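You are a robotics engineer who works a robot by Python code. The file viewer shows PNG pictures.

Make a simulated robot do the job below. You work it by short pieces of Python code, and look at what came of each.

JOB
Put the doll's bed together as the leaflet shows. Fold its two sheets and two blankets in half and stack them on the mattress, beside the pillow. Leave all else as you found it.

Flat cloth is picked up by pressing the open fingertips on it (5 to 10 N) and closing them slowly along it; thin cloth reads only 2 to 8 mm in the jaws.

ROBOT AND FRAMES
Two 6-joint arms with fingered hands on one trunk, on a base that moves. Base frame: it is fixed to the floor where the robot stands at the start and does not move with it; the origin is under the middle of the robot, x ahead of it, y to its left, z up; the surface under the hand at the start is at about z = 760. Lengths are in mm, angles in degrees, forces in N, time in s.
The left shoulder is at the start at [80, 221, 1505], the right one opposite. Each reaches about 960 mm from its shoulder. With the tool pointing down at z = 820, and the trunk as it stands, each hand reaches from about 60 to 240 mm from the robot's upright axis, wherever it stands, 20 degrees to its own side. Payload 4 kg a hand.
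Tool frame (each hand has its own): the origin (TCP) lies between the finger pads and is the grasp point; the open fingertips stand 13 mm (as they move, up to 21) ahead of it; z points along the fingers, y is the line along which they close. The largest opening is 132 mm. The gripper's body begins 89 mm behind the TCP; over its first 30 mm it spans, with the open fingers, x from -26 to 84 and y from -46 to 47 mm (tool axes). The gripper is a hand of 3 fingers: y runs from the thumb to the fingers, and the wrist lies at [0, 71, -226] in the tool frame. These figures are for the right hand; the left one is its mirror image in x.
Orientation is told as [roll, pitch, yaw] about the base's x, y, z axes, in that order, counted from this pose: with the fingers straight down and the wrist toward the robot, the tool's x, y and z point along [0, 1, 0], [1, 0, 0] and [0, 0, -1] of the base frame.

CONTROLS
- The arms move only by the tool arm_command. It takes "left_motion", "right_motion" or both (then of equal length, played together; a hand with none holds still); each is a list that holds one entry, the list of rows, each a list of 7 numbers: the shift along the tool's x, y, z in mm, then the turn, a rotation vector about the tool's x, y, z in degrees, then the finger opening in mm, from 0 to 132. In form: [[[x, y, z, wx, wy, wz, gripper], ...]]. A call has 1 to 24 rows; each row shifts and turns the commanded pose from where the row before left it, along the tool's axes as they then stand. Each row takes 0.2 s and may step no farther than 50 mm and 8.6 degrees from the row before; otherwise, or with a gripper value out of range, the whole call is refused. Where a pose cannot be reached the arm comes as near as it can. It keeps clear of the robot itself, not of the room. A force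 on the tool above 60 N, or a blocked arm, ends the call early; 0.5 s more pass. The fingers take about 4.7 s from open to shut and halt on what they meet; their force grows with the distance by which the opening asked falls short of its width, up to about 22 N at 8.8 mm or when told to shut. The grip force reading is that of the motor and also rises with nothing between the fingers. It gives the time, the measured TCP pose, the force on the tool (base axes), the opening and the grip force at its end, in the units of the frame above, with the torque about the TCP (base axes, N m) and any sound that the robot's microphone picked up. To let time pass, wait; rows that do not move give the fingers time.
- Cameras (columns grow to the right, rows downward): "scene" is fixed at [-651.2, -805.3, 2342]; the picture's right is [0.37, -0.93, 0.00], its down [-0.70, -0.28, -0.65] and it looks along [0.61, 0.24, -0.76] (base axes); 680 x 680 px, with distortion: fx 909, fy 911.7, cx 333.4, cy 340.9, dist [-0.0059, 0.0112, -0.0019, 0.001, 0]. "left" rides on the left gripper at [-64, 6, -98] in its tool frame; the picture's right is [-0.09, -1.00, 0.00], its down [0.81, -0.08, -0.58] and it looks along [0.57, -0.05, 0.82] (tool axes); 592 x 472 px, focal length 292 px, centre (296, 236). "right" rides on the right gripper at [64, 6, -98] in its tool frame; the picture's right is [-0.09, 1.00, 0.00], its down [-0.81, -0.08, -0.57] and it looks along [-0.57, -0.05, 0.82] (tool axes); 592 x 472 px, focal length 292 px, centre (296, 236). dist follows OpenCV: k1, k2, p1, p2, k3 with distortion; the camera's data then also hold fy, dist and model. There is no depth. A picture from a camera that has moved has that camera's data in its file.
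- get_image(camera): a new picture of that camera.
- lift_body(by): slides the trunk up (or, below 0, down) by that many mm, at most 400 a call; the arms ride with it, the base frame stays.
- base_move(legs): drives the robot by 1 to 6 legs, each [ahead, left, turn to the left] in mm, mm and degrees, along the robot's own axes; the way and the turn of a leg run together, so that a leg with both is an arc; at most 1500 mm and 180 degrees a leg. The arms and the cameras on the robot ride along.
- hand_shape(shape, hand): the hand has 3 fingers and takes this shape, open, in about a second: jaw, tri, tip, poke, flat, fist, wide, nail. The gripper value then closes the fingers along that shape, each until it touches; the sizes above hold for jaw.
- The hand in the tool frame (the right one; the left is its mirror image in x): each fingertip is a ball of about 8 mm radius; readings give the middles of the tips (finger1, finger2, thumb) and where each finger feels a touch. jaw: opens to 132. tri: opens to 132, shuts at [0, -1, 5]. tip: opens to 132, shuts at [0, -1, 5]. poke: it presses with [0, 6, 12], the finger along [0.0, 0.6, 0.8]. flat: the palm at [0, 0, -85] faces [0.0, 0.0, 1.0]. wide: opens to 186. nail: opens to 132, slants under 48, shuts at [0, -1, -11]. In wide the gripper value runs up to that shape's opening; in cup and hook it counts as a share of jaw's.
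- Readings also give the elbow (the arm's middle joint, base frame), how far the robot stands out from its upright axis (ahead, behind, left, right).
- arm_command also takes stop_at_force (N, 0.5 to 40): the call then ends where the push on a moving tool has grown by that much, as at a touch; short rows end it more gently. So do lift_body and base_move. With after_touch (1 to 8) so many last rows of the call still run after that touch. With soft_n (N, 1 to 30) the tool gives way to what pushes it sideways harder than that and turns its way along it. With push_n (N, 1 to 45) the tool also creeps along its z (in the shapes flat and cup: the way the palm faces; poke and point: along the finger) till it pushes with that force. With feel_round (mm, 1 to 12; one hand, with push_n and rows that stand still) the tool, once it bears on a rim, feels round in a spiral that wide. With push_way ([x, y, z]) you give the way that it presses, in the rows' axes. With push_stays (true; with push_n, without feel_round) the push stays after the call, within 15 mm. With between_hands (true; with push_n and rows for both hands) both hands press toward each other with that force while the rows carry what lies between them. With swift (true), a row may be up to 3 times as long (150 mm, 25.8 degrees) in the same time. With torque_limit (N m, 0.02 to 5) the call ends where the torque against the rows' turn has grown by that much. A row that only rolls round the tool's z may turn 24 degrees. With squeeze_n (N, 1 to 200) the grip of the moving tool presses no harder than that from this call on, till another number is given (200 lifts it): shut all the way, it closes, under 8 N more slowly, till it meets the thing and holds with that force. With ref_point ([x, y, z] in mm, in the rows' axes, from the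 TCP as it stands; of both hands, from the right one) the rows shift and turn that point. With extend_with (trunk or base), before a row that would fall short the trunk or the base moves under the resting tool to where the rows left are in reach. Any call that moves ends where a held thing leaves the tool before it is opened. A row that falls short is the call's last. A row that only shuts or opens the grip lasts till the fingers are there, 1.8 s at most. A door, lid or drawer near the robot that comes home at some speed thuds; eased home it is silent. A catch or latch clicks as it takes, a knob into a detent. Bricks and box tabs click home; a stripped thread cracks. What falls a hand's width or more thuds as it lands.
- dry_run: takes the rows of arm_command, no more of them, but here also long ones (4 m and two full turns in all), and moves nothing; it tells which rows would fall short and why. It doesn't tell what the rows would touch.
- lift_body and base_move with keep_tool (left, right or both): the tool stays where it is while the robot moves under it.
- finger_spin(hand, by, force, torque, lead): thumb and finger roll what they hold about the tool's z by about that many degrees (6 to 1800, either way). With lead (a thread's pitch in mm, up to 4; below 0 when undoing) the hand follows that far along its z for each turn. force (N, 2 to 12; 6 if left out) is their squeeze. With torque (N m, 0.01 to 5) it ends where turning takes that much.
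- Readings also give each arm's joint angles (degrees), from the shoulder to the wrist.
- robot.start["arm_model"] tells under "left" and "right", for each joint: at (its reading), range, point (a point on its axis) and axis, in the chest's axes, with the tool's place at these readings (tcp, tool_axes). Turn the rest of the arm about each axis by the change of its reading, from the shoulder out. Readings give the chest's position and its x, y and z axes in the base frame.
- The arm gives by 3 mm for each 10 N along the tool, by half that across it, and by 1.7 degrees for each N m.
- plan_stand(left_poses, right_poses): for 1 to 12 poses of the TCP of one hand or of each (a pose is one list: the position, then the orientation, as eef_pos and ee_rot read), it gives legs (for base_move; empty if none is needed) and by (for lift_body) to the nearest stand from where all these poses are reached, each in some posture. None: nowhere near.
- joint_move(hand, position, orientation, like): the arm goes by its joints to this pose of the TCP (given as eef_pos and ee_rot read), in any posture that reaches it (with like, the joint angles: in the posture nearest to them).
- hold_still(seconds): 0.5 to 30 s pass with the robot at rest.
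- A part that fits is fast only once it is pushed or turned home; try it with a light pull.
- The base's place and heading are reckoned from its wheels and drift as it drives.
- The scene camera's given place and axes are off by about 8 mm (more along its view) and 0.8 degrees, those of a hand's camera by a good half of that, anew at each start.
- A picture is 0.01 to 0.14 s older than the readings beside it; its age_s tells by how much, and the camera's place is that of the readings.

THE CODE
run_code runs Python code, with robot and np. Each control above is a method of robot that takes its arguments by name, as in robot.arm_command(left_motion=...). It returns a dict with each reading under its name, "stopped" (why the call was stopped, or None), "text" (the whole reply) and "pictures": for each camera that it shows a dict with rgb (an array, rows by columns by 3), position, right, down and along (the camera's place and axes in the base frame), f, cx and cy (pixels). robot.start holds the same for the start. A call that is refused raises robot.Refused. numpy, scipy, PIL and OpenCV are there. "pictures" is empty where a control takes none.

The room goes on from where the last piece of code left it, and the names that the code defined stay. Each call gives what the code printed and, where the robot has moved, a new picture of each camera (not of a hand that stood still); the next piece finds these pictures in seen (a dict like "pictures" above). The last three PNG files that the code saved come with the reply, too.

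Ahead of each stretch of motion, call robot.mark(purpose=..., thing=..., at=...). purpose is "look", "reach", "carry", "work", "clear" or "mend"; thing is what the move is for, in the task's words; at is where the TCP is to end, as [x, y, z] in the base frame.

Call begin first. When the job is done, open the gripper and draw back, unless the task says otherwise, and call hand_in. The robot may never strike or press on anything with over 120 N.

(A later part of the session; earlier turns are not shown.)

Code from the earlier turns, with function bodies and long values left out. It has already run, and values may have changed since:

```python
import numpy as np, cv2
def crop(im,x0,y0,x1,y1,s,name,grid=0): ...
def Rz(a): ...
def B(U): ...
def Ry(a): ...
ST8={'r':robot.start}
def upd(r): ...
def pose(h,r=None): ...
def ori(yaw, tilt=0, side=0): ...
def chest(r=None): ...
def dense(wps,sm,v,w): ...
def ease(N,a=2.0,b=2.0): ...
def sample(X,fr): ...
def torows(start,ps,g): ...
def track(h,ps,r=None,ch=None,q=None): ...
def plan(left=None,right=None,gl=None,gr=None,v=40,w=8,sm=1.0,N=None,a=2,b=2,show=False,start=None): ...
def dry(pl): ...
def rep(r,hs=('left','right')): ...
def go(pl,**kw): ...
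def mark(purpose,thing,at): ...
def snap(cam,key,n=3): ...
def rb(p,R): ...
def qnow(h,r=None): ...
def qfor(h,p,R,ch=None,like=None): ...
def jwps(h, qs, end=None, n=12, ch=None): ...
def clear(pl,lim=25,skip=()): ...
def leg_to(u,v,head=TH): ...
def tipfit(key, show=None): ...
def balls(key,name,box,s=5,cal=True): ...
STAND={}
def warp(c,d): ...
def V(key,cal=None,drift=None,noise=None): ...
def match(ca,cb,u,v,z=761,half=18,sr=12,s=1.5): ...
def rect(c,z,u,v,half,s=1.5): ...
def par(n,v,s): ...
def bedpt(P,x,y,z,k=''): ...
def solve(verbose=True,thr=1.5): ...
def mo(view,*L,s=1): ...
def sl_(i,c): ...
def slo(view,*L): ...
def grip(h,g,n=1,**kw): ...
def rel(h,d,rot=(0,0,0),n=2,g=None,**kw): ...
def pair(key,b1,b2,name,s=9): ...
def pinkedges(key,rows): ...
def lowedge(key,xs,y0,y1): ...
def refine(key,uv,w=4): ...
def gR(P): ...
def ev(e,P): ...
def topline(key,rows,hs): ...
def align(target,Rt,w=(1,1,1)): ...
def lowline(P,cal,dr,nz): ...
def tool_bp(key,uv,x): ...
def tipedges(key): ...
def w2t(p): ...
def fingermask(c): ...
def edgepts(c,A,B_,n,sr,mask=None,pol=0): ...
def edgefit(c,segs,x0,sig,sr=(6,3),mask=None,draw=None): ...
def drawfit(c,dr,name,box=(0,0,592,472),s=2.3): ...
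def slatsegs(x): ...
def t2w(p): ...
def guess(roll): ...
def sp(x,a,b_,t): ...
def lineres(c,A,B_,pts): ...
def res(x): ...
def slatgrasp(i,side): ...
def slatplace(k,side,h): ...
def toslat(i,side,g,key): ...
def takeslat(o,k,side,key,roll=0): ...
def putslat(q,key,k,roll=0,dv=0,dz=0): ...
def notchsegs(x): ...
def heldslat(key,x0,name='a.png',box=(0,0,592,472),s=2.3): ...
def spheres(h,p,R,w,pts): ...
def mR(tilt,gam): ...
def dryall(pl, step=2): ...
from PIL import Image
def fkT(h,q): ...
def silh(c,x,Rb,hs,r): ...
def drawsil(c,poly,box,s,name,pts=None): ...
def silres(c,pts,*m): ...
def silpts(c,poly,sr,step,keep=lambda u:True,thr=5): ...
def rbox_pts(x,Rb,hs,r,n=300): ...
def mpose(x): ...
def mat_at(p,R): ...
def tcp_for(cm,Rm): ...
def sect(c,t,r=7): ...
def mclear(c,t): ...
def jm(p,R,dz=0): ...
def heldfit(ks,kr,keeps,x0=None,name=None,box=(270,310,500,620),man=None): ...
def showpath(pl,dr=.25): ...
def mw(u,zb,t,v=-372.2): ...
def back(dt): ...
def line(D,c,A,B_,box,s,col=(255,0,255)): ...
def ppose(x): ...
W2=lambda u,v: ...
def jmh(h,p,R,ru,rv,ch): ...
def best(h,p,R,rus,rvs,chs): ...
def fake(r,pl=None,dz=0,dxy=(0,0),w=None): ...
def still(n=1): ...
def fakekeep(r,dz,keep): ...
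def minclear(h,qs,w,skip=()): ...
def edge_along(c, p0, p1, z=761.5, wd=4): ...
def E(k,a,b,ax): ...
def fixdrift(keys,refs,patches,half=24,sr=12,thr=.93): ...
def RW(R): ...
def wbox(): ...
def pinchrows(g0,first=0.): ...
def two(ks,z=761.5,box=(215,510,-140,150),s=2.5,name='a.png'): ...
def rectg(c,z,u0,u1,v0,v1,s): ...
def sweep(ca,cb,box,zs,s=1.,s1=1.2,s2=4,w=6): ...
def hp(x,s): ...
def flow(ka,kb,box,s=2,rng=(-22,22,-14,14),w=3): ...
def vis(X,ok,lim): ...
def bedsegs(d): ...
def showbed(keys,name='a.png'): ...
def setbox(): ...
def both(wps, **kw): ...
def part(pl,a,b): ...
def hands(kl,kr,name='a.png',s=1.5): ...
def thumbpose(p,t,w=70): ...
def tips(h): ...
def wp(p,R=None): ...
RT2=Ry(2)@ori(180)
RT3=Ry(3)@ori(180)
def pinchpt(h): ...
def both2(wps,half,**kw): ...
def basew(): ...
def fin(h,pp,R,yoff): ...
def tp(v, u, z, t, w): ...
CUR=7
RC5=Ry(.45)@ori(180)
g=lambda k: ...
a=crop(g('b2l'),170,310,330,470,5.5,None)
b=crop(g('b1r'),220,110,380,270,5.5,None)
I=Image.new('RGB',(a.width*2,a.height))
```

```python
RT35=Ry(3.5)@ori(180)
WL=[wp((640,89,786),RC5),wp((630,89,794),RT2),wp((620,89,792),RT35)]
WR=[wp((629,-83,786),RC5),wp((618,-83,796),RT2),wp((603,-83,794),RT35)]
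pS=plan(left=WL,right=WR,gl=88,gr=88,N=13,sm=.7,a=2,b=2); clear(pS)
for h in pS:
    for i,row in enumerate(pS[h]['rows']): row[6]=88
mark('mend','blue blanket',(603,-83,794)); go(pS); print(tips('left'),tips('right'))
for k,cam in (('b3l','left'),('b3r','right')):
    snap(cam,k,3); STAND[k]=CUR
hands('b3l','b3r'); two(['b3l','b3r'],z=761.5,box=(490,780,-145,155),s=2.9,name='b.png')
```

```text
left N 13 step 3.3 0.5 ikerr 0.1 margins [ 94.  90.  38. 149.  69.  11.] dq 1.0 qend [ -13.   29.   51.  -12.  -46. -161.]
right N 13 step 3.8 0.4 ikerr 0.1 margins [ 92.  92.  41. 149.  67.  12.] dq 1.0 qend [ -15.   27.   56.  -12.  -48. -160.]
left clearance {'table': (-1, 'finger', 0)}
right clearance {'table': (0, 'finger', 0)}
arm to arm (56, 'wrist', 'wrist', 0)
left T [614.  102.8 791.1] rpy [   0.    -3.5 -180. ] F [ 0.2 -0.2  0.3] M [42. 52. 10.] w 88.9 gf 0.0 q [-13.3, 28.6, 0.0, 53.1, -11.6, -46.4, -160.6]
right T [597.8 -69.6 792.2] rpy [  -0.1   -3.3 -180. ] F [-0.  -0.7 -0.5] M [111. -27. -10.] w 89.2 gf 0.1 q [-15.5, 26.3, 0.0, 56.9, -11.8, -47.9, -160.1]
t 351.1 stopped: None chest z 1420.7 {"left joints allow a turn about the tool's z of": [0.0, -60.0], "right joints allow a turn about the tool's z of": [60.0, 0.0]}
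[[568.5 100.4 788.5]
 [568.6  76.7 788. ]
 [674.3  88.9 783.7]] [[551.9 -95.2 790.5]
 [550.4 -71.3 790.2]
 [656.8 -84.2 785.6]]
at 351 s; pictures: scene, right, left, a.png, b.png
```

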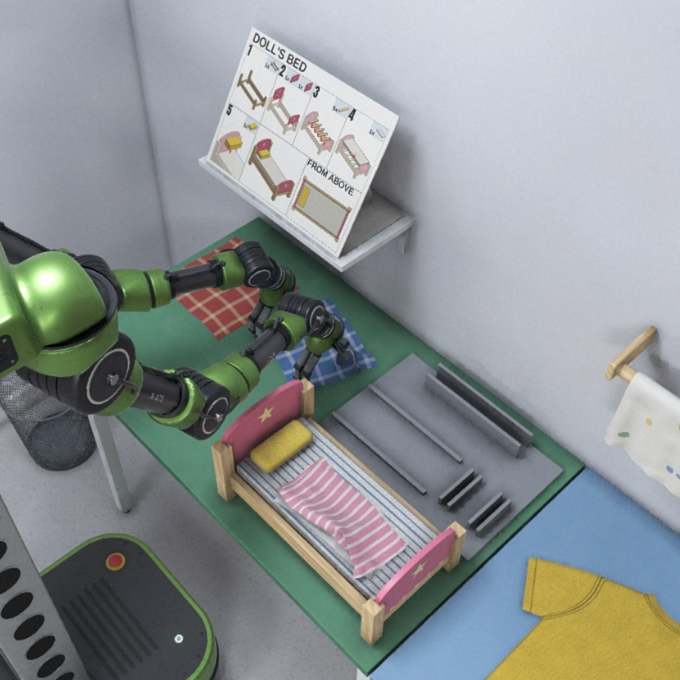

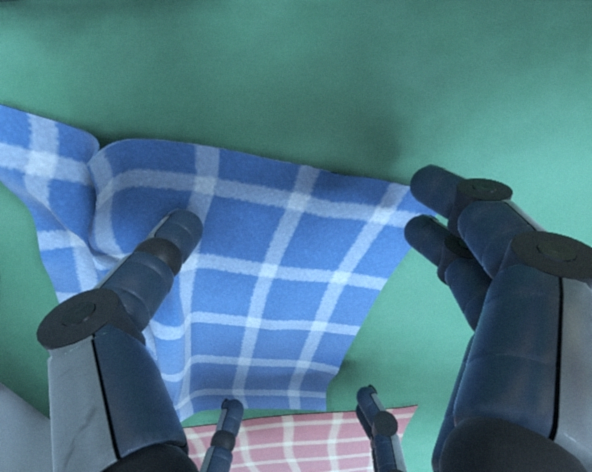

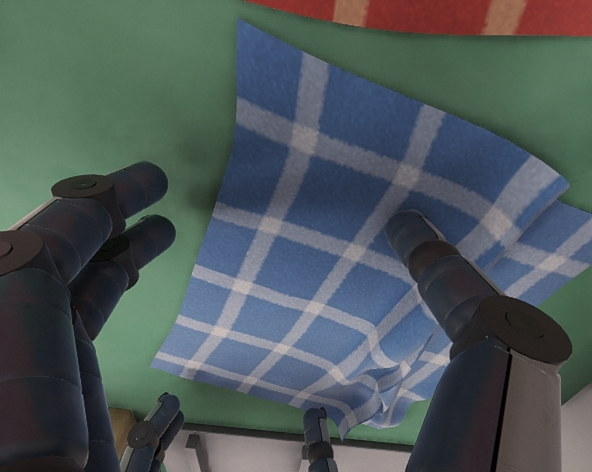

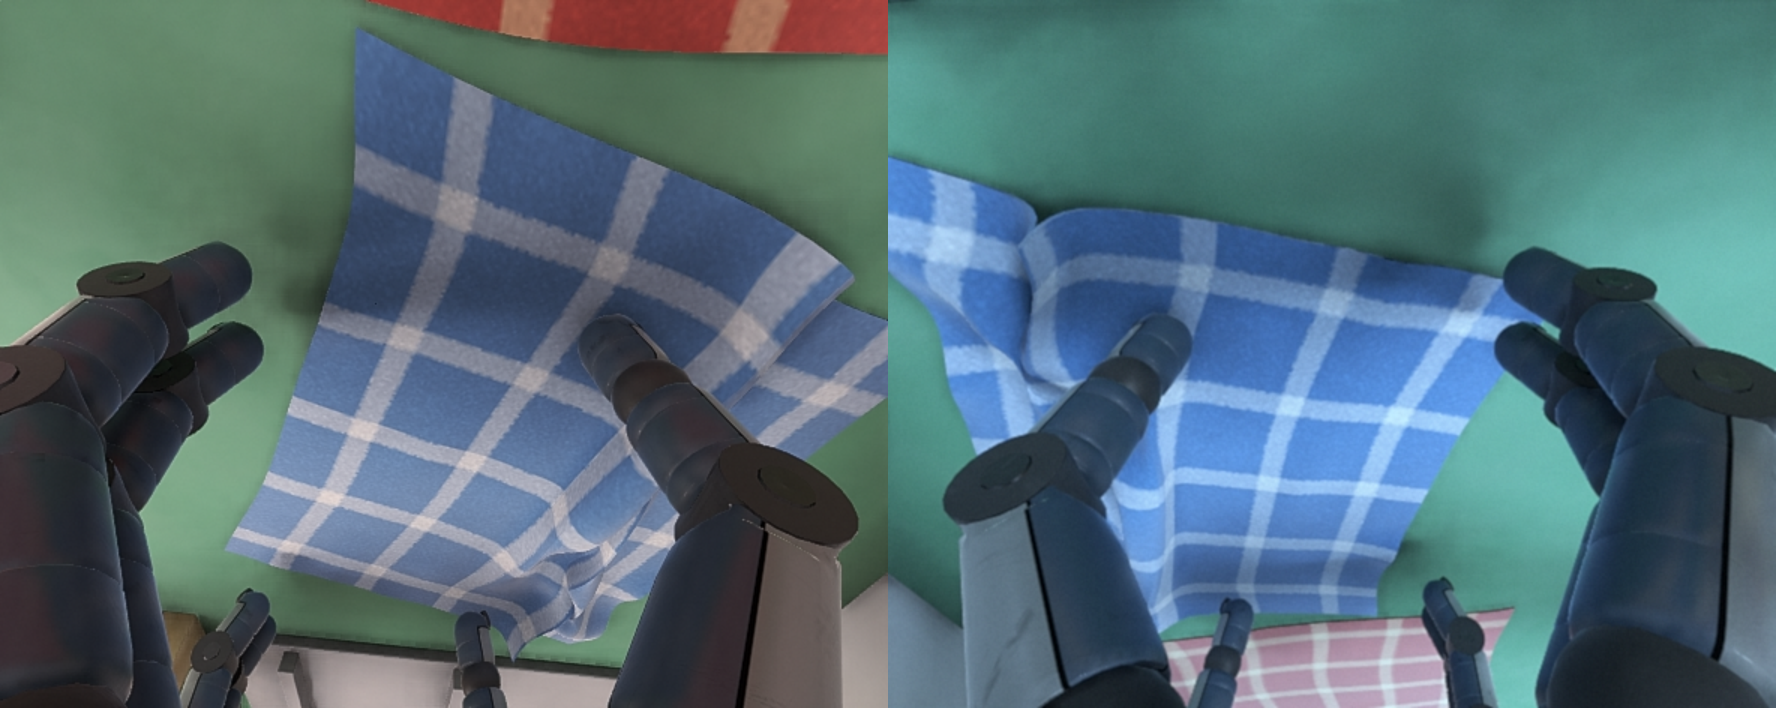

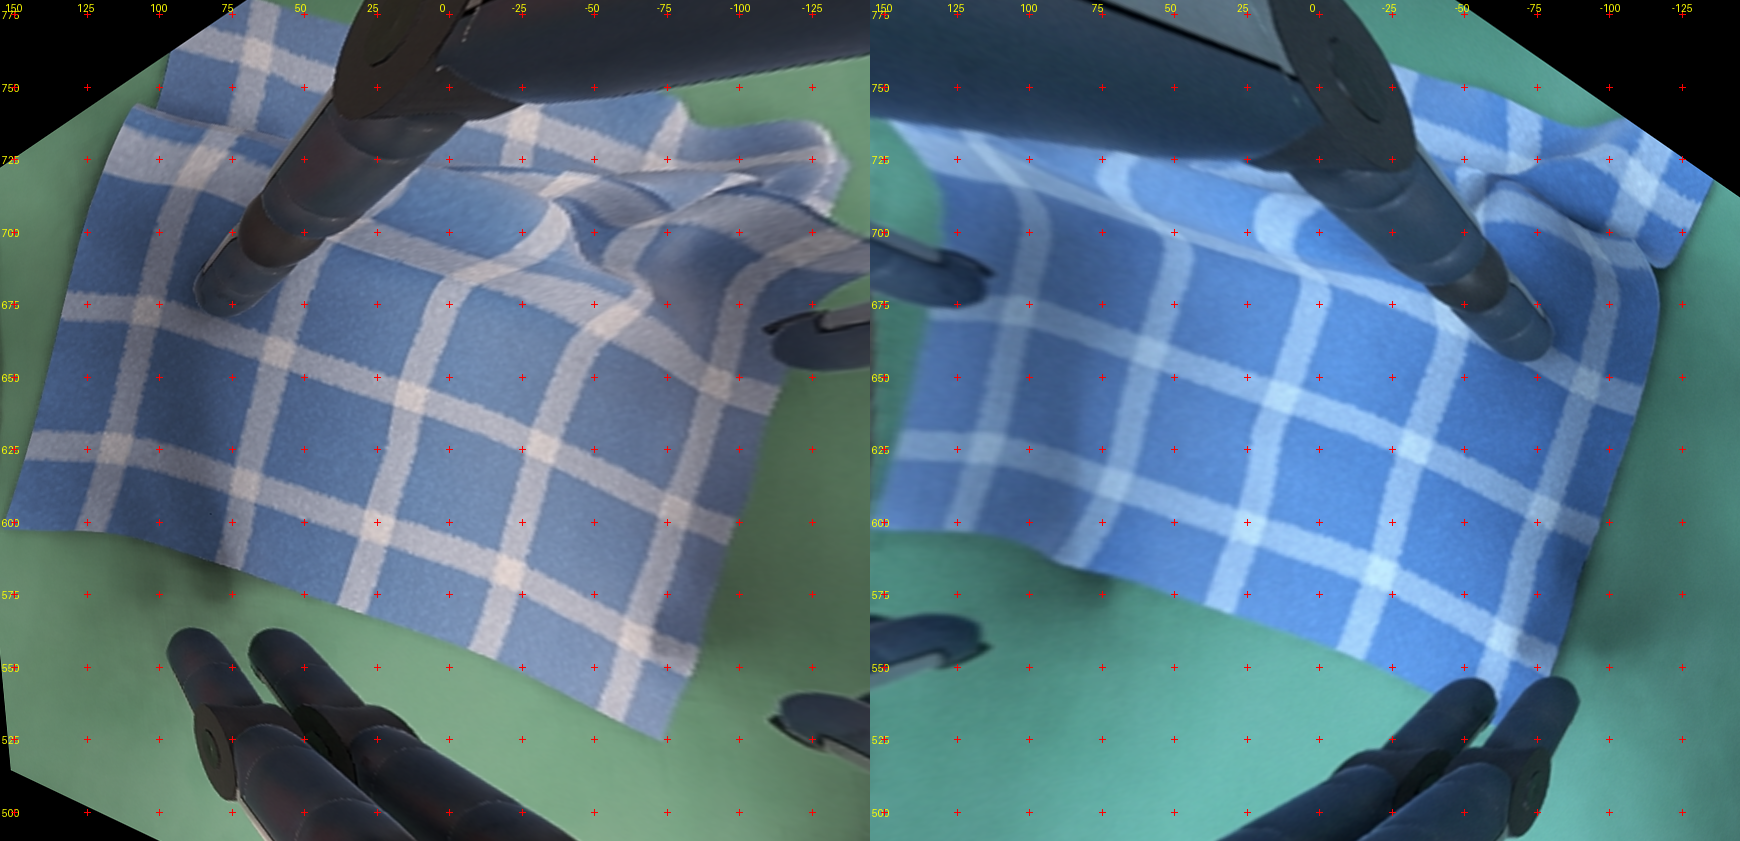

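```python
def thumbw(p,R,w=88): return (w2t(np.array(p,float)-R@[0,-(w/2+9),4.5]),RW(R))
WL=[thumbw((640,100,786),RT3),thumbw((617,104,781),RT3),thumbw((614,104,772.5),RT3)]
WR=[thumbw((600,-55,787),RT3),thumbw((564,-43,781),RT3),thumbw((560,-42,772.5),RT3)]
pS=plan(left=WL,right=WR,gl=88,gr=88,v=20,sm=.7,a=2,b=2); clear(pS); dryall(pS)
r0=ST8['r']; ST8['r']=fake(r0,pS)
try:
    p2=plan(left=[thumbw((539,88,770),RT3)],right=[thumbw((522,-63,770),RT3)],gl=88,gr=88,v=12,show=True); clear(p2,40)
finally: ST8['r']=r0
```

```text
left N 8 step 11.3 0.1 ikerr 0.3 margins [ 94.  83.  51. 152.  65.  10.] dq 4.0 qend [ -13.   17.   68.  -11.  -50. -162.]
right N 8 step 18.6 0.1 ikerr 0.2 margins [ 83.  79.  55. 147.  61.  12.] dq 4.0 qend [ -24.   13.   75.  -17.  -54. -151.]
left clearance {'table': (5, 'finger', 7)}
right clearance {'table': (5, 'finger', 7), 'hboard': (19, 'forearm', 7)}
arm to arm (40, 'wrist', 'wrist', 7)
['every row is in reach']
left N 9 step 11.0 0.0 ikerr 0.2 margins [ 89.  72.  64. 150.  61.  11.] dq 2.0 qend [ -18.    6.   83.  -14.  -54. -157.]
   [552. 117. 780.] [ -13.   17.   69.  -11.  -50. -161.] 0 elbow [ 165.  200. 1073.] wrist [ 493.  117. 1009.]
   [544. 116. 779.] [ -14.   16.   71.  -11.  -51. -161.] 0 elbow [ 157.  201. 1070.] wrist [ 485.  115. 1009.]
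   [533. 113. 779.] [ -14.   14.   73.  -12.  -51. -160.] 0 elbow [ 147.  202. 1066.] wrist [ 475.  113. 1008.]
   [523. 111. 779.] [ -15.   12.   75.  -12.  -52. -160.] 0 elbow [ 137.  203. 1062.] wrist [ 464.  111. 1008.]
   [512. 109. 778.] [ -16.   11.   77.  -12.  -53. -159.] 0 elbow [ 127.  205. 1059.] wrist [ 453.  109. 1008.]
   [501. 106. 778.] [ -16.    9.   79.  -13.  -53. -158.] 0 elbow [ 117.  207. 1056.] wrist [ 442.  106. 1007.]
   [490. 104. 778.] [ -17.    7.   81.  -13.  -54. -158.] 0 elbow [ 107.  208. 1054.] wrist [ 432.  104. 1007.]
   [482. 102. 777.] [ -18.    6.   82.  -14.  -54. -157.] 0 elbow [ 100.  210. 1052.] wrist [ 424.  102. 1006.]
   [480. 102. 777.] [ -18.    6.   83.  -14.  -54. -157.] 0 elbow [  98.  210. 1052.] wrist [ 421.  102. 1006.]
right N 9 step 6.2 0.0 ikerr 0.1 margins [ 83.  72.  64. 147.  60.  19.] dq 1.0 qend [ -23.    6.   83.  -16.  -55. -153.]
   [500. -29. 780.] [ -24.   12.   75.  -17.  -54. -151.] 0 elbow [ 128. -161. 1062.] wrist [ 441.  -29. 1009.]
   [495. -31. 779.] [ -23.   12.   76.  -17.  -54. -151.] 0 elbow [ 123. -163. 1061.] wrist [ 437.  -31. 1008.]
   [490. -34. 779.] [ -23.   11.   77.  -17.  -54. -152.] 0 elbow [ 117. -166. 1059.] wrist [ 431.  -34. 1008.]
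   [485. -37. 779.] [ -23.   10.   79.  -17.  -54. -152.] 0 elbow [ 112. -168. 1057.] wrist [ 426.  -37. 1008.]
   [479. -40. 778.] [ -23.    9.   80.  -16.  -55. -152.] 0 elbow [ 106. -171. 1056.] wrist [ 421.  -40. 1007.]
   [474. -43. 778.] [ -23.    8.   81.  -16.  -55. -152.] 0 elbow [ 100. -174. 1054.] wrist [ 415.  -43. 1007.]
   [468. -46. 778.] [ -23.    7.   82.  -16.  -55. -152.] 0 elbow [  94. -176. 1053.] wrist [ 410.  -46. 1007.]
   [464. -49. 777.] [ -23.    6.   83.  -16.  -55. -153.] 0 elbow [  90. -178. 1052.] wrist [ 406.  -49. 1006.]
   [463. -49. 777.] [ -23.    6.   83.  -16.  -55. -153.] 0 elbow [  88. -179. 1051.] wrist [ 404.  -49. 1006.]
left clearance {'table': (2, 'finger', 6)}
right clearance {'table': (2, 'finger', 6), 'postHF': (4, 'cam', 8), 'mattress': (37, 'cam', 8), 'hboard': (10, 'forearm', 8)}
arm to arm (36, 'wrist', 'wrist', 8)
at 351 s; pictures: scene
```

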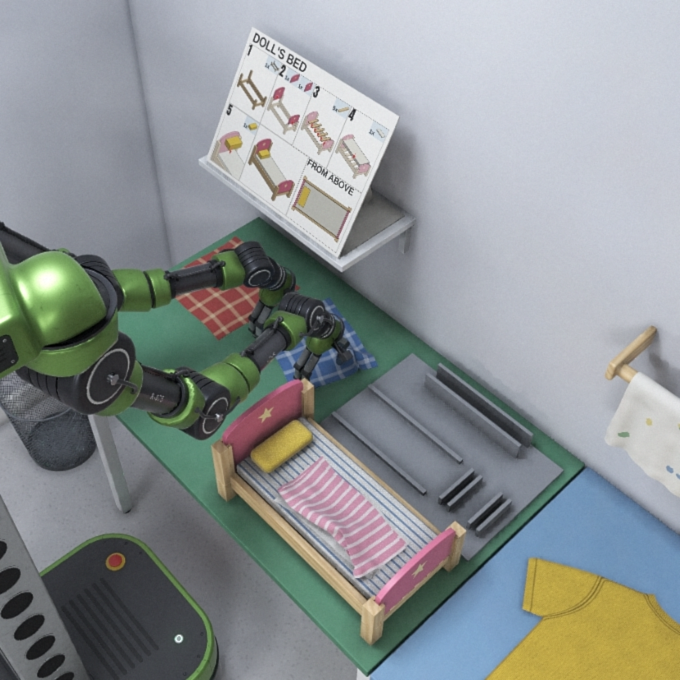

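```python
mark('mend','blue blanket',(469,-50,777)); go(pS)
rows=[[0,0,1.5,0,0,0,88],[0,0,.5,0,0,0,88]]+[[0,0,0,0,0,0,88]]*2
pr=np.array([.03,.08,.11,.13,.13,.13,.13,.12,.09,.05])
dl=pose('left')[1].T@(RW(np.eye(3))@np.array([-74.,-8,0])); dr=pose('right')[1].T@(RW(np.eye(3))@np.array([-38.,-8,0]))
r=upd(robot.arm_command(left_motion=[rows+[list(dl*s)+[0,0,0,88] for s in pr]],right_motion=[rows+[list(dr*s)+[0,0,0,88] for s in pr]],push_n=5)); rep(r,['left','right']); print(tips('left'),tips('right'))
for k,cam in (('b4l','left'),('b4r','right'),('b4s','scene')):
    snap(cam,k,3); STAND[k]=CUR
hands('b4l','b4r'); two(['b4l','b4r','b4s'],z=761.5,box=(470,800,-160,170),s=1.9,name='b.png')
```

```text
left T [554.3 117.7 779.7] rpy [  -0.4   -3.1 -180. ] F [ 0.4 -0.5  0.6] M [84. 82. 30.] w 88.9 gf 0.0 q [-13.5, 16.9, 0.0, 69.0, -11.5, -50.3, -161.3]
right T [500.2 -27.6 779.5] rpy [   0.    -3.2 -180. ] F [-0.7 -0.2 -0.4] M [  35. -127.    0.] w 89.2 gf 0.1 q [-23.7, 12.3, 0.0, 75.3, -16.8, -54.1, -151.2]
t 353.1 stopped: None chest z 1420.6 {"left joints allow a turn about the tool's z of": [0.0, -100.0], "right joints allow a turn about the tool's z of": [60.0, -10.0]}
left T [482.1 109.8 776. ] rpy [   0.1   -2.2 -180. ] F [3.9 0.2 4. ] M [  35. -127.   40.] w 88.4 gf 0.1 q [-16.9, 5.2, 0.0, 83.5, -13.5, -52.9, -157.6]
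right T [464.6 -35.6 776. ] rpy [  -0.1   -2.4 -179.9] F [2.8 1.3 4.9] M [  24. -417.   50.] w 86.8 gf 0.0 q [-24.7, 6.1, 0.0, 82.5, -17.6, -54.5, -150.2]
t 356.5 stopped: None chest z 1420.6 {"left joints allow a turn about the tool's z of": [10.0, -140.0], "right joints allow a turn about the tool's z of": [140.0, -10.0]}
[[436.7 107.6 772.2]
 [436.7  83.9 771.7]
 [542.6  96.1 769.8]] [[418.9 -61.1 773.5]
 [417.3 -37.2 773.2]
 [522.6 -49.3 770.6]]
at 357 s; pictures: scene, right, left, a.png, b.png
```

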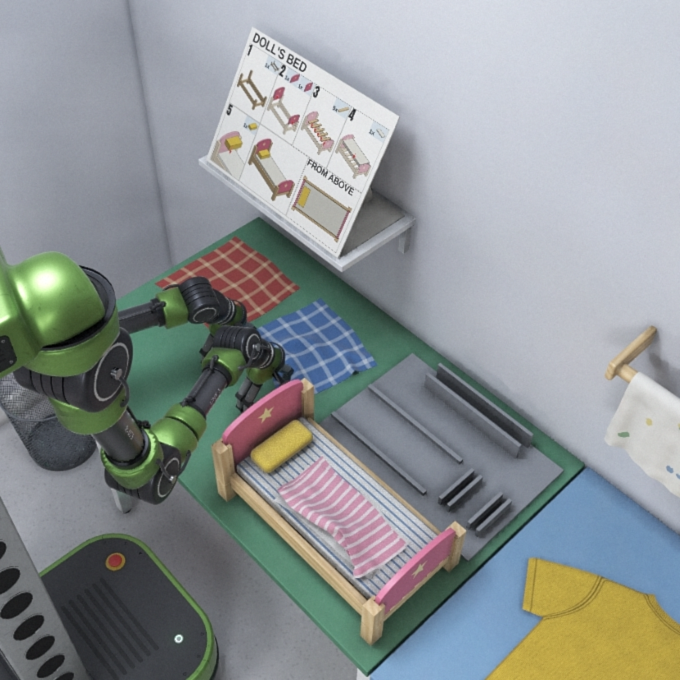

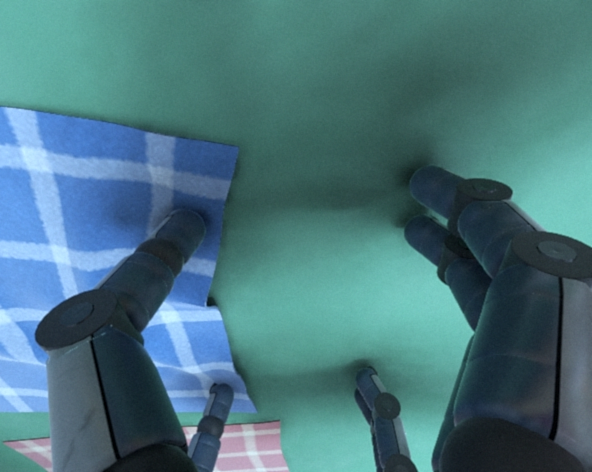

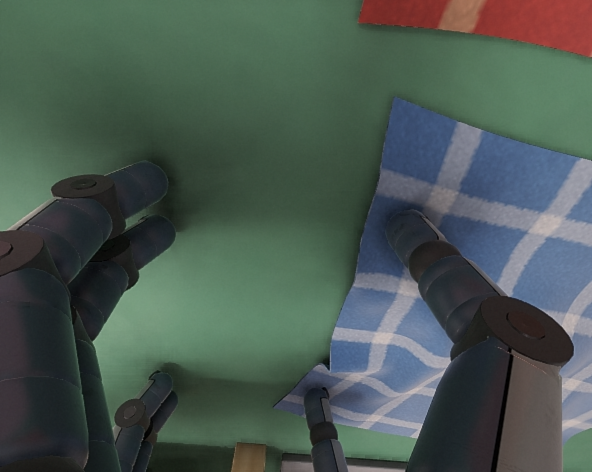

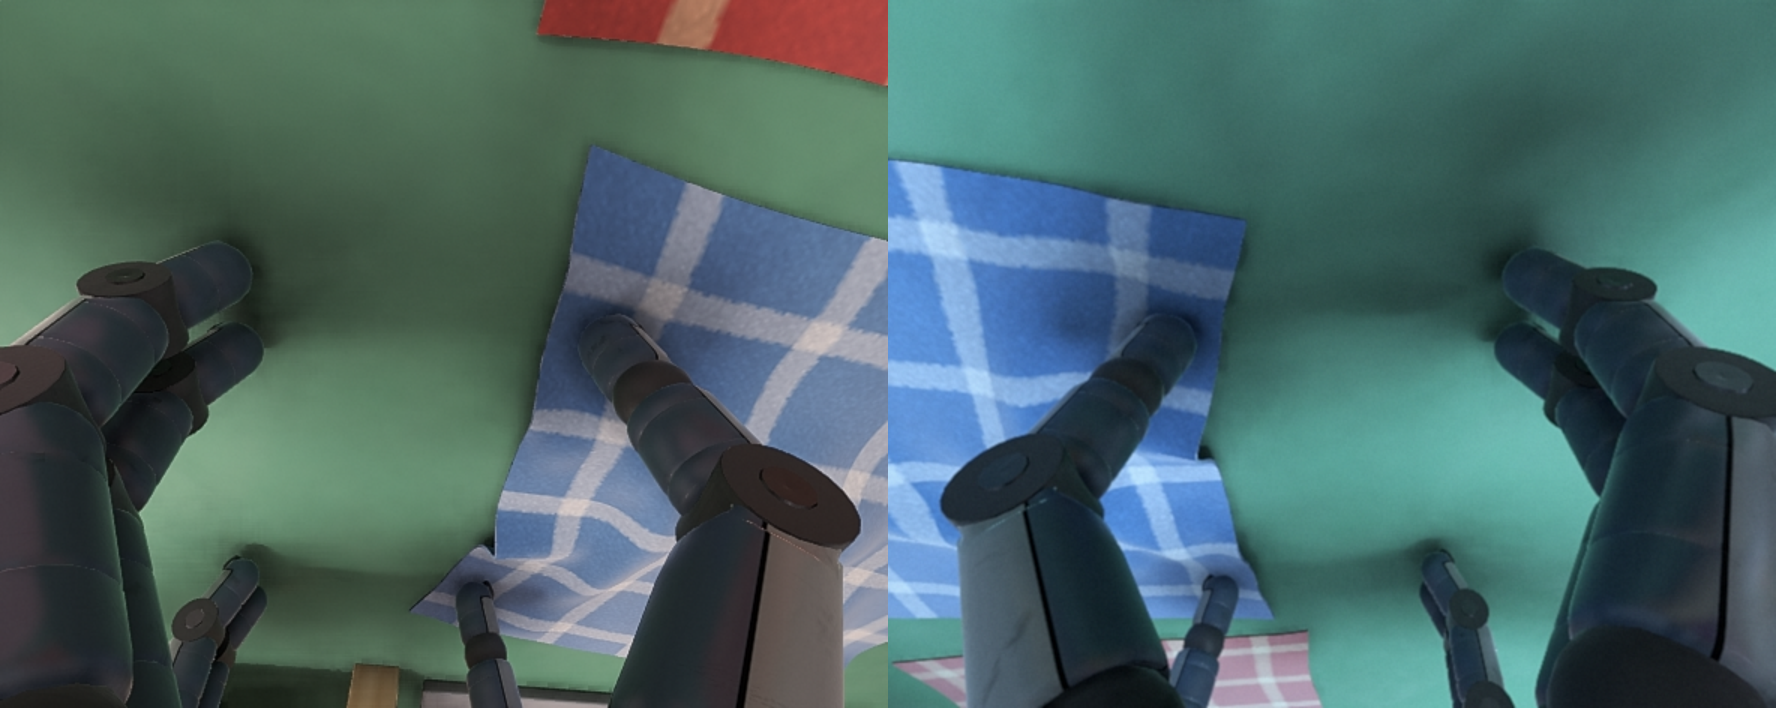

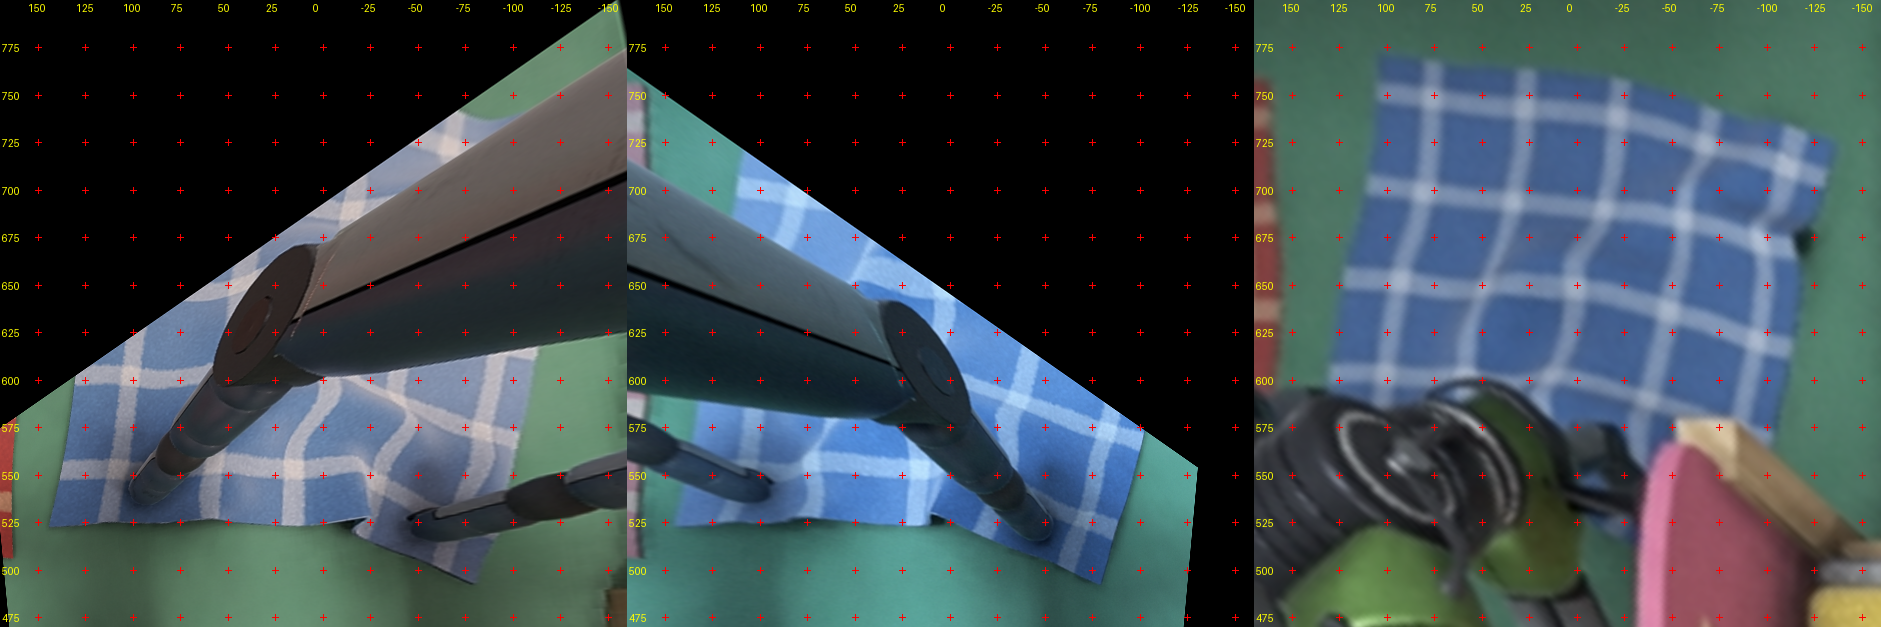

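```python
RL=Rz(-3)@RT2; RR=Rz(-10)@RT2
WL=[thumbw((543,96,784),RT3),thumbw((600,89,797),RT3),thumbw((658,82,790),RL),thumbw((664,81,778),RL)]
WR=[thumbw((524,-49,784),RT3),thumbw((578,-62,797),Rz(-5)@RT3),thumbw((632,-78,790),RR),thumbw((638,-80,778),RR)]
pS=plan(left=WL,right=WR,gl=88,gr=88,v=22,sm=.7,a=2,b=2); clear(pS)
if dryall(pS):
    mark('reach','blue blanket',t2w(WR[-1][0])); go(pS); print(tips('left'),tips('right'))
    for k,cam in (('b5l','left'),('b5r','right')):
        snap(cam,k,3); STAND[k]=CUR
    two(['b5l','b5r'],z=761.5,box=(490,780,-145,155),s=2.9,name='b.png')
```

```text
left N 9 step 20.7 1.0 ikerr 0.2 margins [ 90.  72.  52. 151.  59.   9.] dq 6.0 qend [ -14.   27.   54.  -10.  -44. -163.]
right N 9 step 19.9 1.8 ikerr 0.2 margins [ 83.  73.  56. 142.  57.  21.] dq 5.0 qend [ -18.   25.   58.  -22.  -50. -143.]
left clearance {'table': (5, 'finger', 0)}
right clearance {'table': (5, 'finger', 0), 'postHF': (14, 'cam', 2), 'hboard': (19, 'forearm', 0)}
arm to arm (28, 'wrist', 'wrist', 3)
['every row is in reach']
left T [602.2  97.8 779.7] rpy [ -0.3  -2.8 177.4] F [ 0.9 -0.5 -0.3] M [ 68. 141.  30.] w 89.2 gf 0.0 q [-14.1, 26.4, 0.0, 54.5, -10.8, -44.7, -162.8]
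right T [576.8 -57.6 780. ] rpy [  0.2  -2.8 170.2] F [-0.6 -0.9 -0.5] M [ 135. -104.   20.] w 88.1 gf 0.1 q [-18.6, 23.9, 0.0, 58.5, -21.6, -50.4, -143.3]
t 358.8 stopped: None chest z 1420.6 {"left joints allow a turn about the tool's z of": [0.0, -60.0], "right joints allow a turn about the tool's z of": [60.0, -20.0]}
[[557.4  97.9 776.5]
 [556.3  74.2 775.9]
 [662.6  81.4 773. ]] [[529.7 -74.1 777.9]
 [532.3 -50.3 777.5]
 [635.7 -80.5 774. ]]
at 359 s; pictures: scene, right, left, b.png
```

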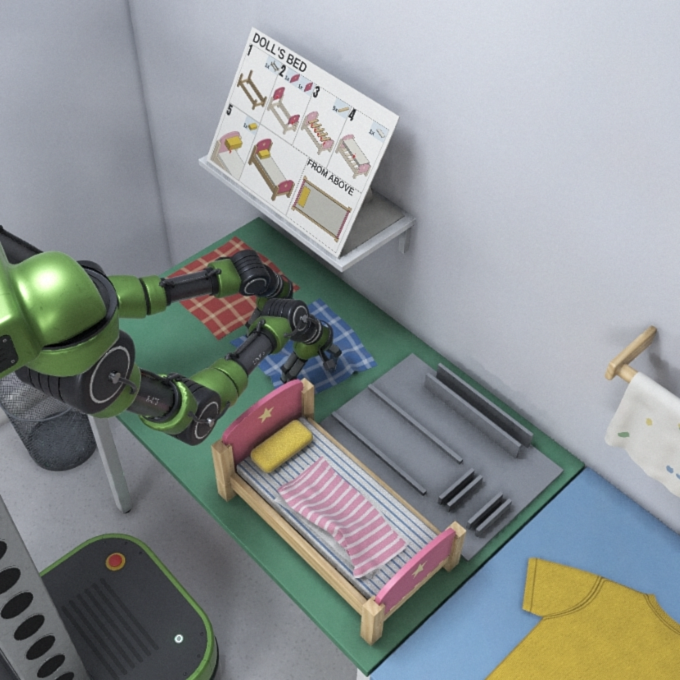

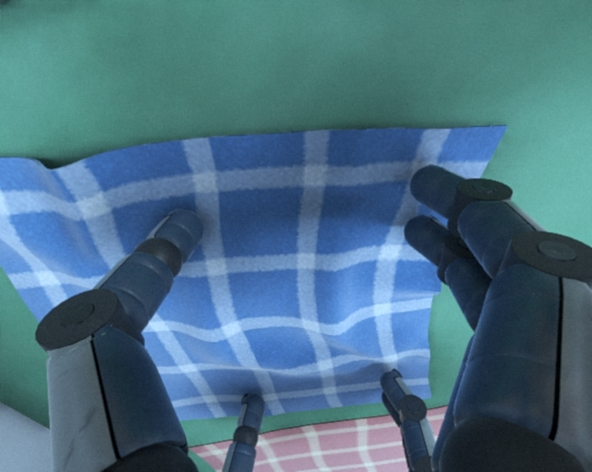

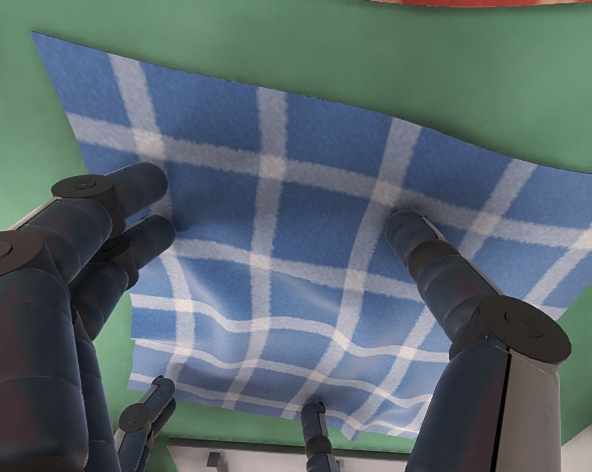

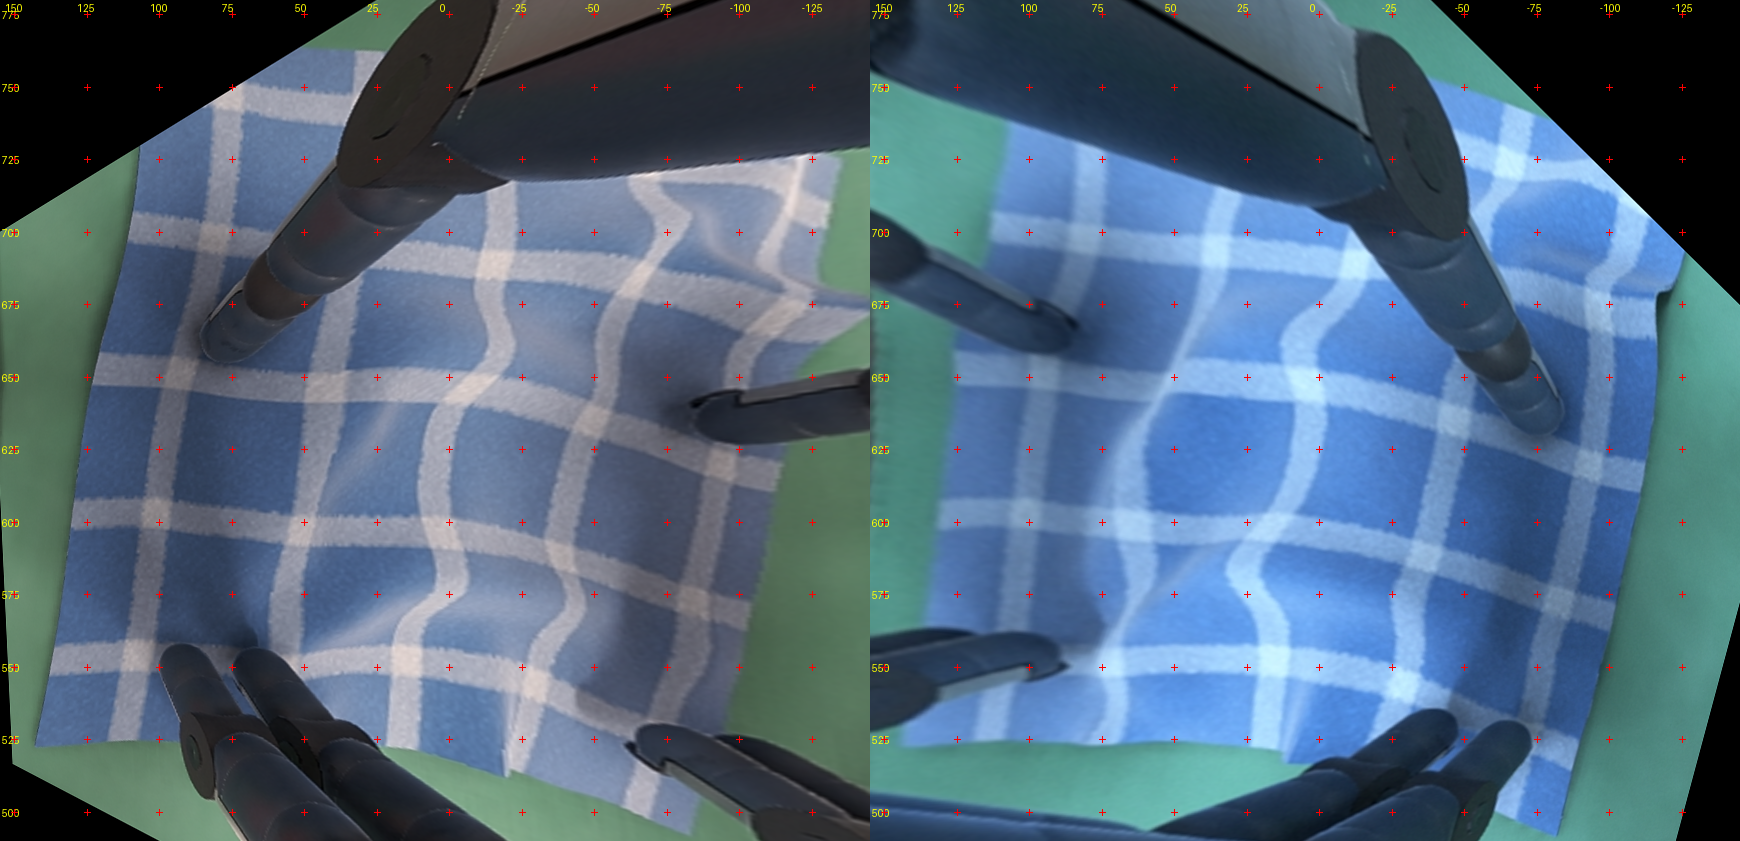

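```python
rl=[[0,-.8,1.8,.25,0,0,88],[0,-.7,1.2,.25,0,0,88]]+[[0,0,0,0,0,0,88]]*3
rr=[[0,-1.,2.2,.35,0,0,88],[0,-.8,1.6,.35,0,0,88]]+[[0,0,0,0,0,0,88]]*3
mark('work','blue blanket',t2w(pose('right')[0])-[0,0,5])
r=upd(robot.arm_command(left_motion=[rl],right_motion=[rr],push_n=5)); rep(r,['left','right']); print(tips('left'),tips('right'))
grip(['left','right'],44,1); print(tips('left'),tips('right'))
for k,cam in (('b6l','left'),('b6r','right')):
    snap(cam,k,3); STAND[k]=CUR
hands('b6l','b6r'); two(['b6l','b6r'],z=761.5,box=(490,780,-145,155),s=2.9,name='b.png')
```

```text
left T [604.   98.  775.6] rpy [  0.   -1.7 177.5] F [-2.2  0.2  6.2] M [ 137. -157.   80.] w 87.9 gf 0.0 q [-14.0, 26.6, 0.0, 53.2, -11.1, -42.5, -162.3]
right T [578.6 -57.9 774.7] rpy [  0.1  -1.3 170.2] F [-1.9 -1.1  5.1] M [ -16. -304.  -40.] w 86.8 gf 0.0 q [-18.7, 24.0, 0.0, 57.1, -23.2, -48.1, -141.6]
t 360.1 stopped: None chest z 1420.7 {'left_mean force': [-1.03, 1.08, 6.14], 'right_mean force': [-1.87, 0.04, 5.53], 'right_touch': [None, None, [-1.0, -58.6, 12.8]], "left joints allow a turn about the tool's z of": [0.0, -60.0], "right joints allow a turn about the tool's z of": [60.0, -20.0]}
[[559.2  98.  771.3]
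 [558.2  74.3 770.8]
 [660.8  81.3 770.2]] [[531.7 -74.3 771.2]
 [534.3 -50.5 770.8]
 [636.5 -80.9 769.8]]
left T [603.   97.9 773.9] rpy [  0.   -2.3 177.4] F [-1.2  0.1  2.6] M [ 17. -14.  10.] w 20.3 gf 1.6 q [-13.9, 26.8, 0.0, 52.7, -10.8, -42.8, -162.5]
right T [577.7 -57.6 773.6] rpy [  0.1  -1.9 170.3] F [-1.1 -0.   3.4] M [-15. -40. -10.] w 25.5 gf 2.2 q [-18.6, 24.1, 0.0, 56.8, -22.7, -48.4, -142.1]
t 362.2 stopped: None chest z 1420.7 {'left_mean force': [0.62, 0.01, 2.85], 'right_mean force': [0.45, -0.9, 3.66], 'right_touch': [None, None, [-1.0, -19.5, 13.9]], "left joints allow a turn about the tool's z of": [0.0, -60.0], "right joints allow a turn about the tool's z of": [60.0, -20.0]}
[[[-11.1, 14.8, 3.9], [12.3, 13.7, 5.3], [-0.5, -16.2, 1.4]], [[11.3, 16.0, 3.9], [-12.4, 16.1, 3.9], [-0.4, -18.2, 2.6]]]
[[595.1  95.8 770.6]
 [595.   72.4 769.2]
 [625.6  83.8 771.9]] [[566.3 -79.9 770.3]
 [570.2 -56.5 770.2]
 [602.  -74.2 770.4]]
at 362 s; pictures: scene, right, left, a.png, b.png
```

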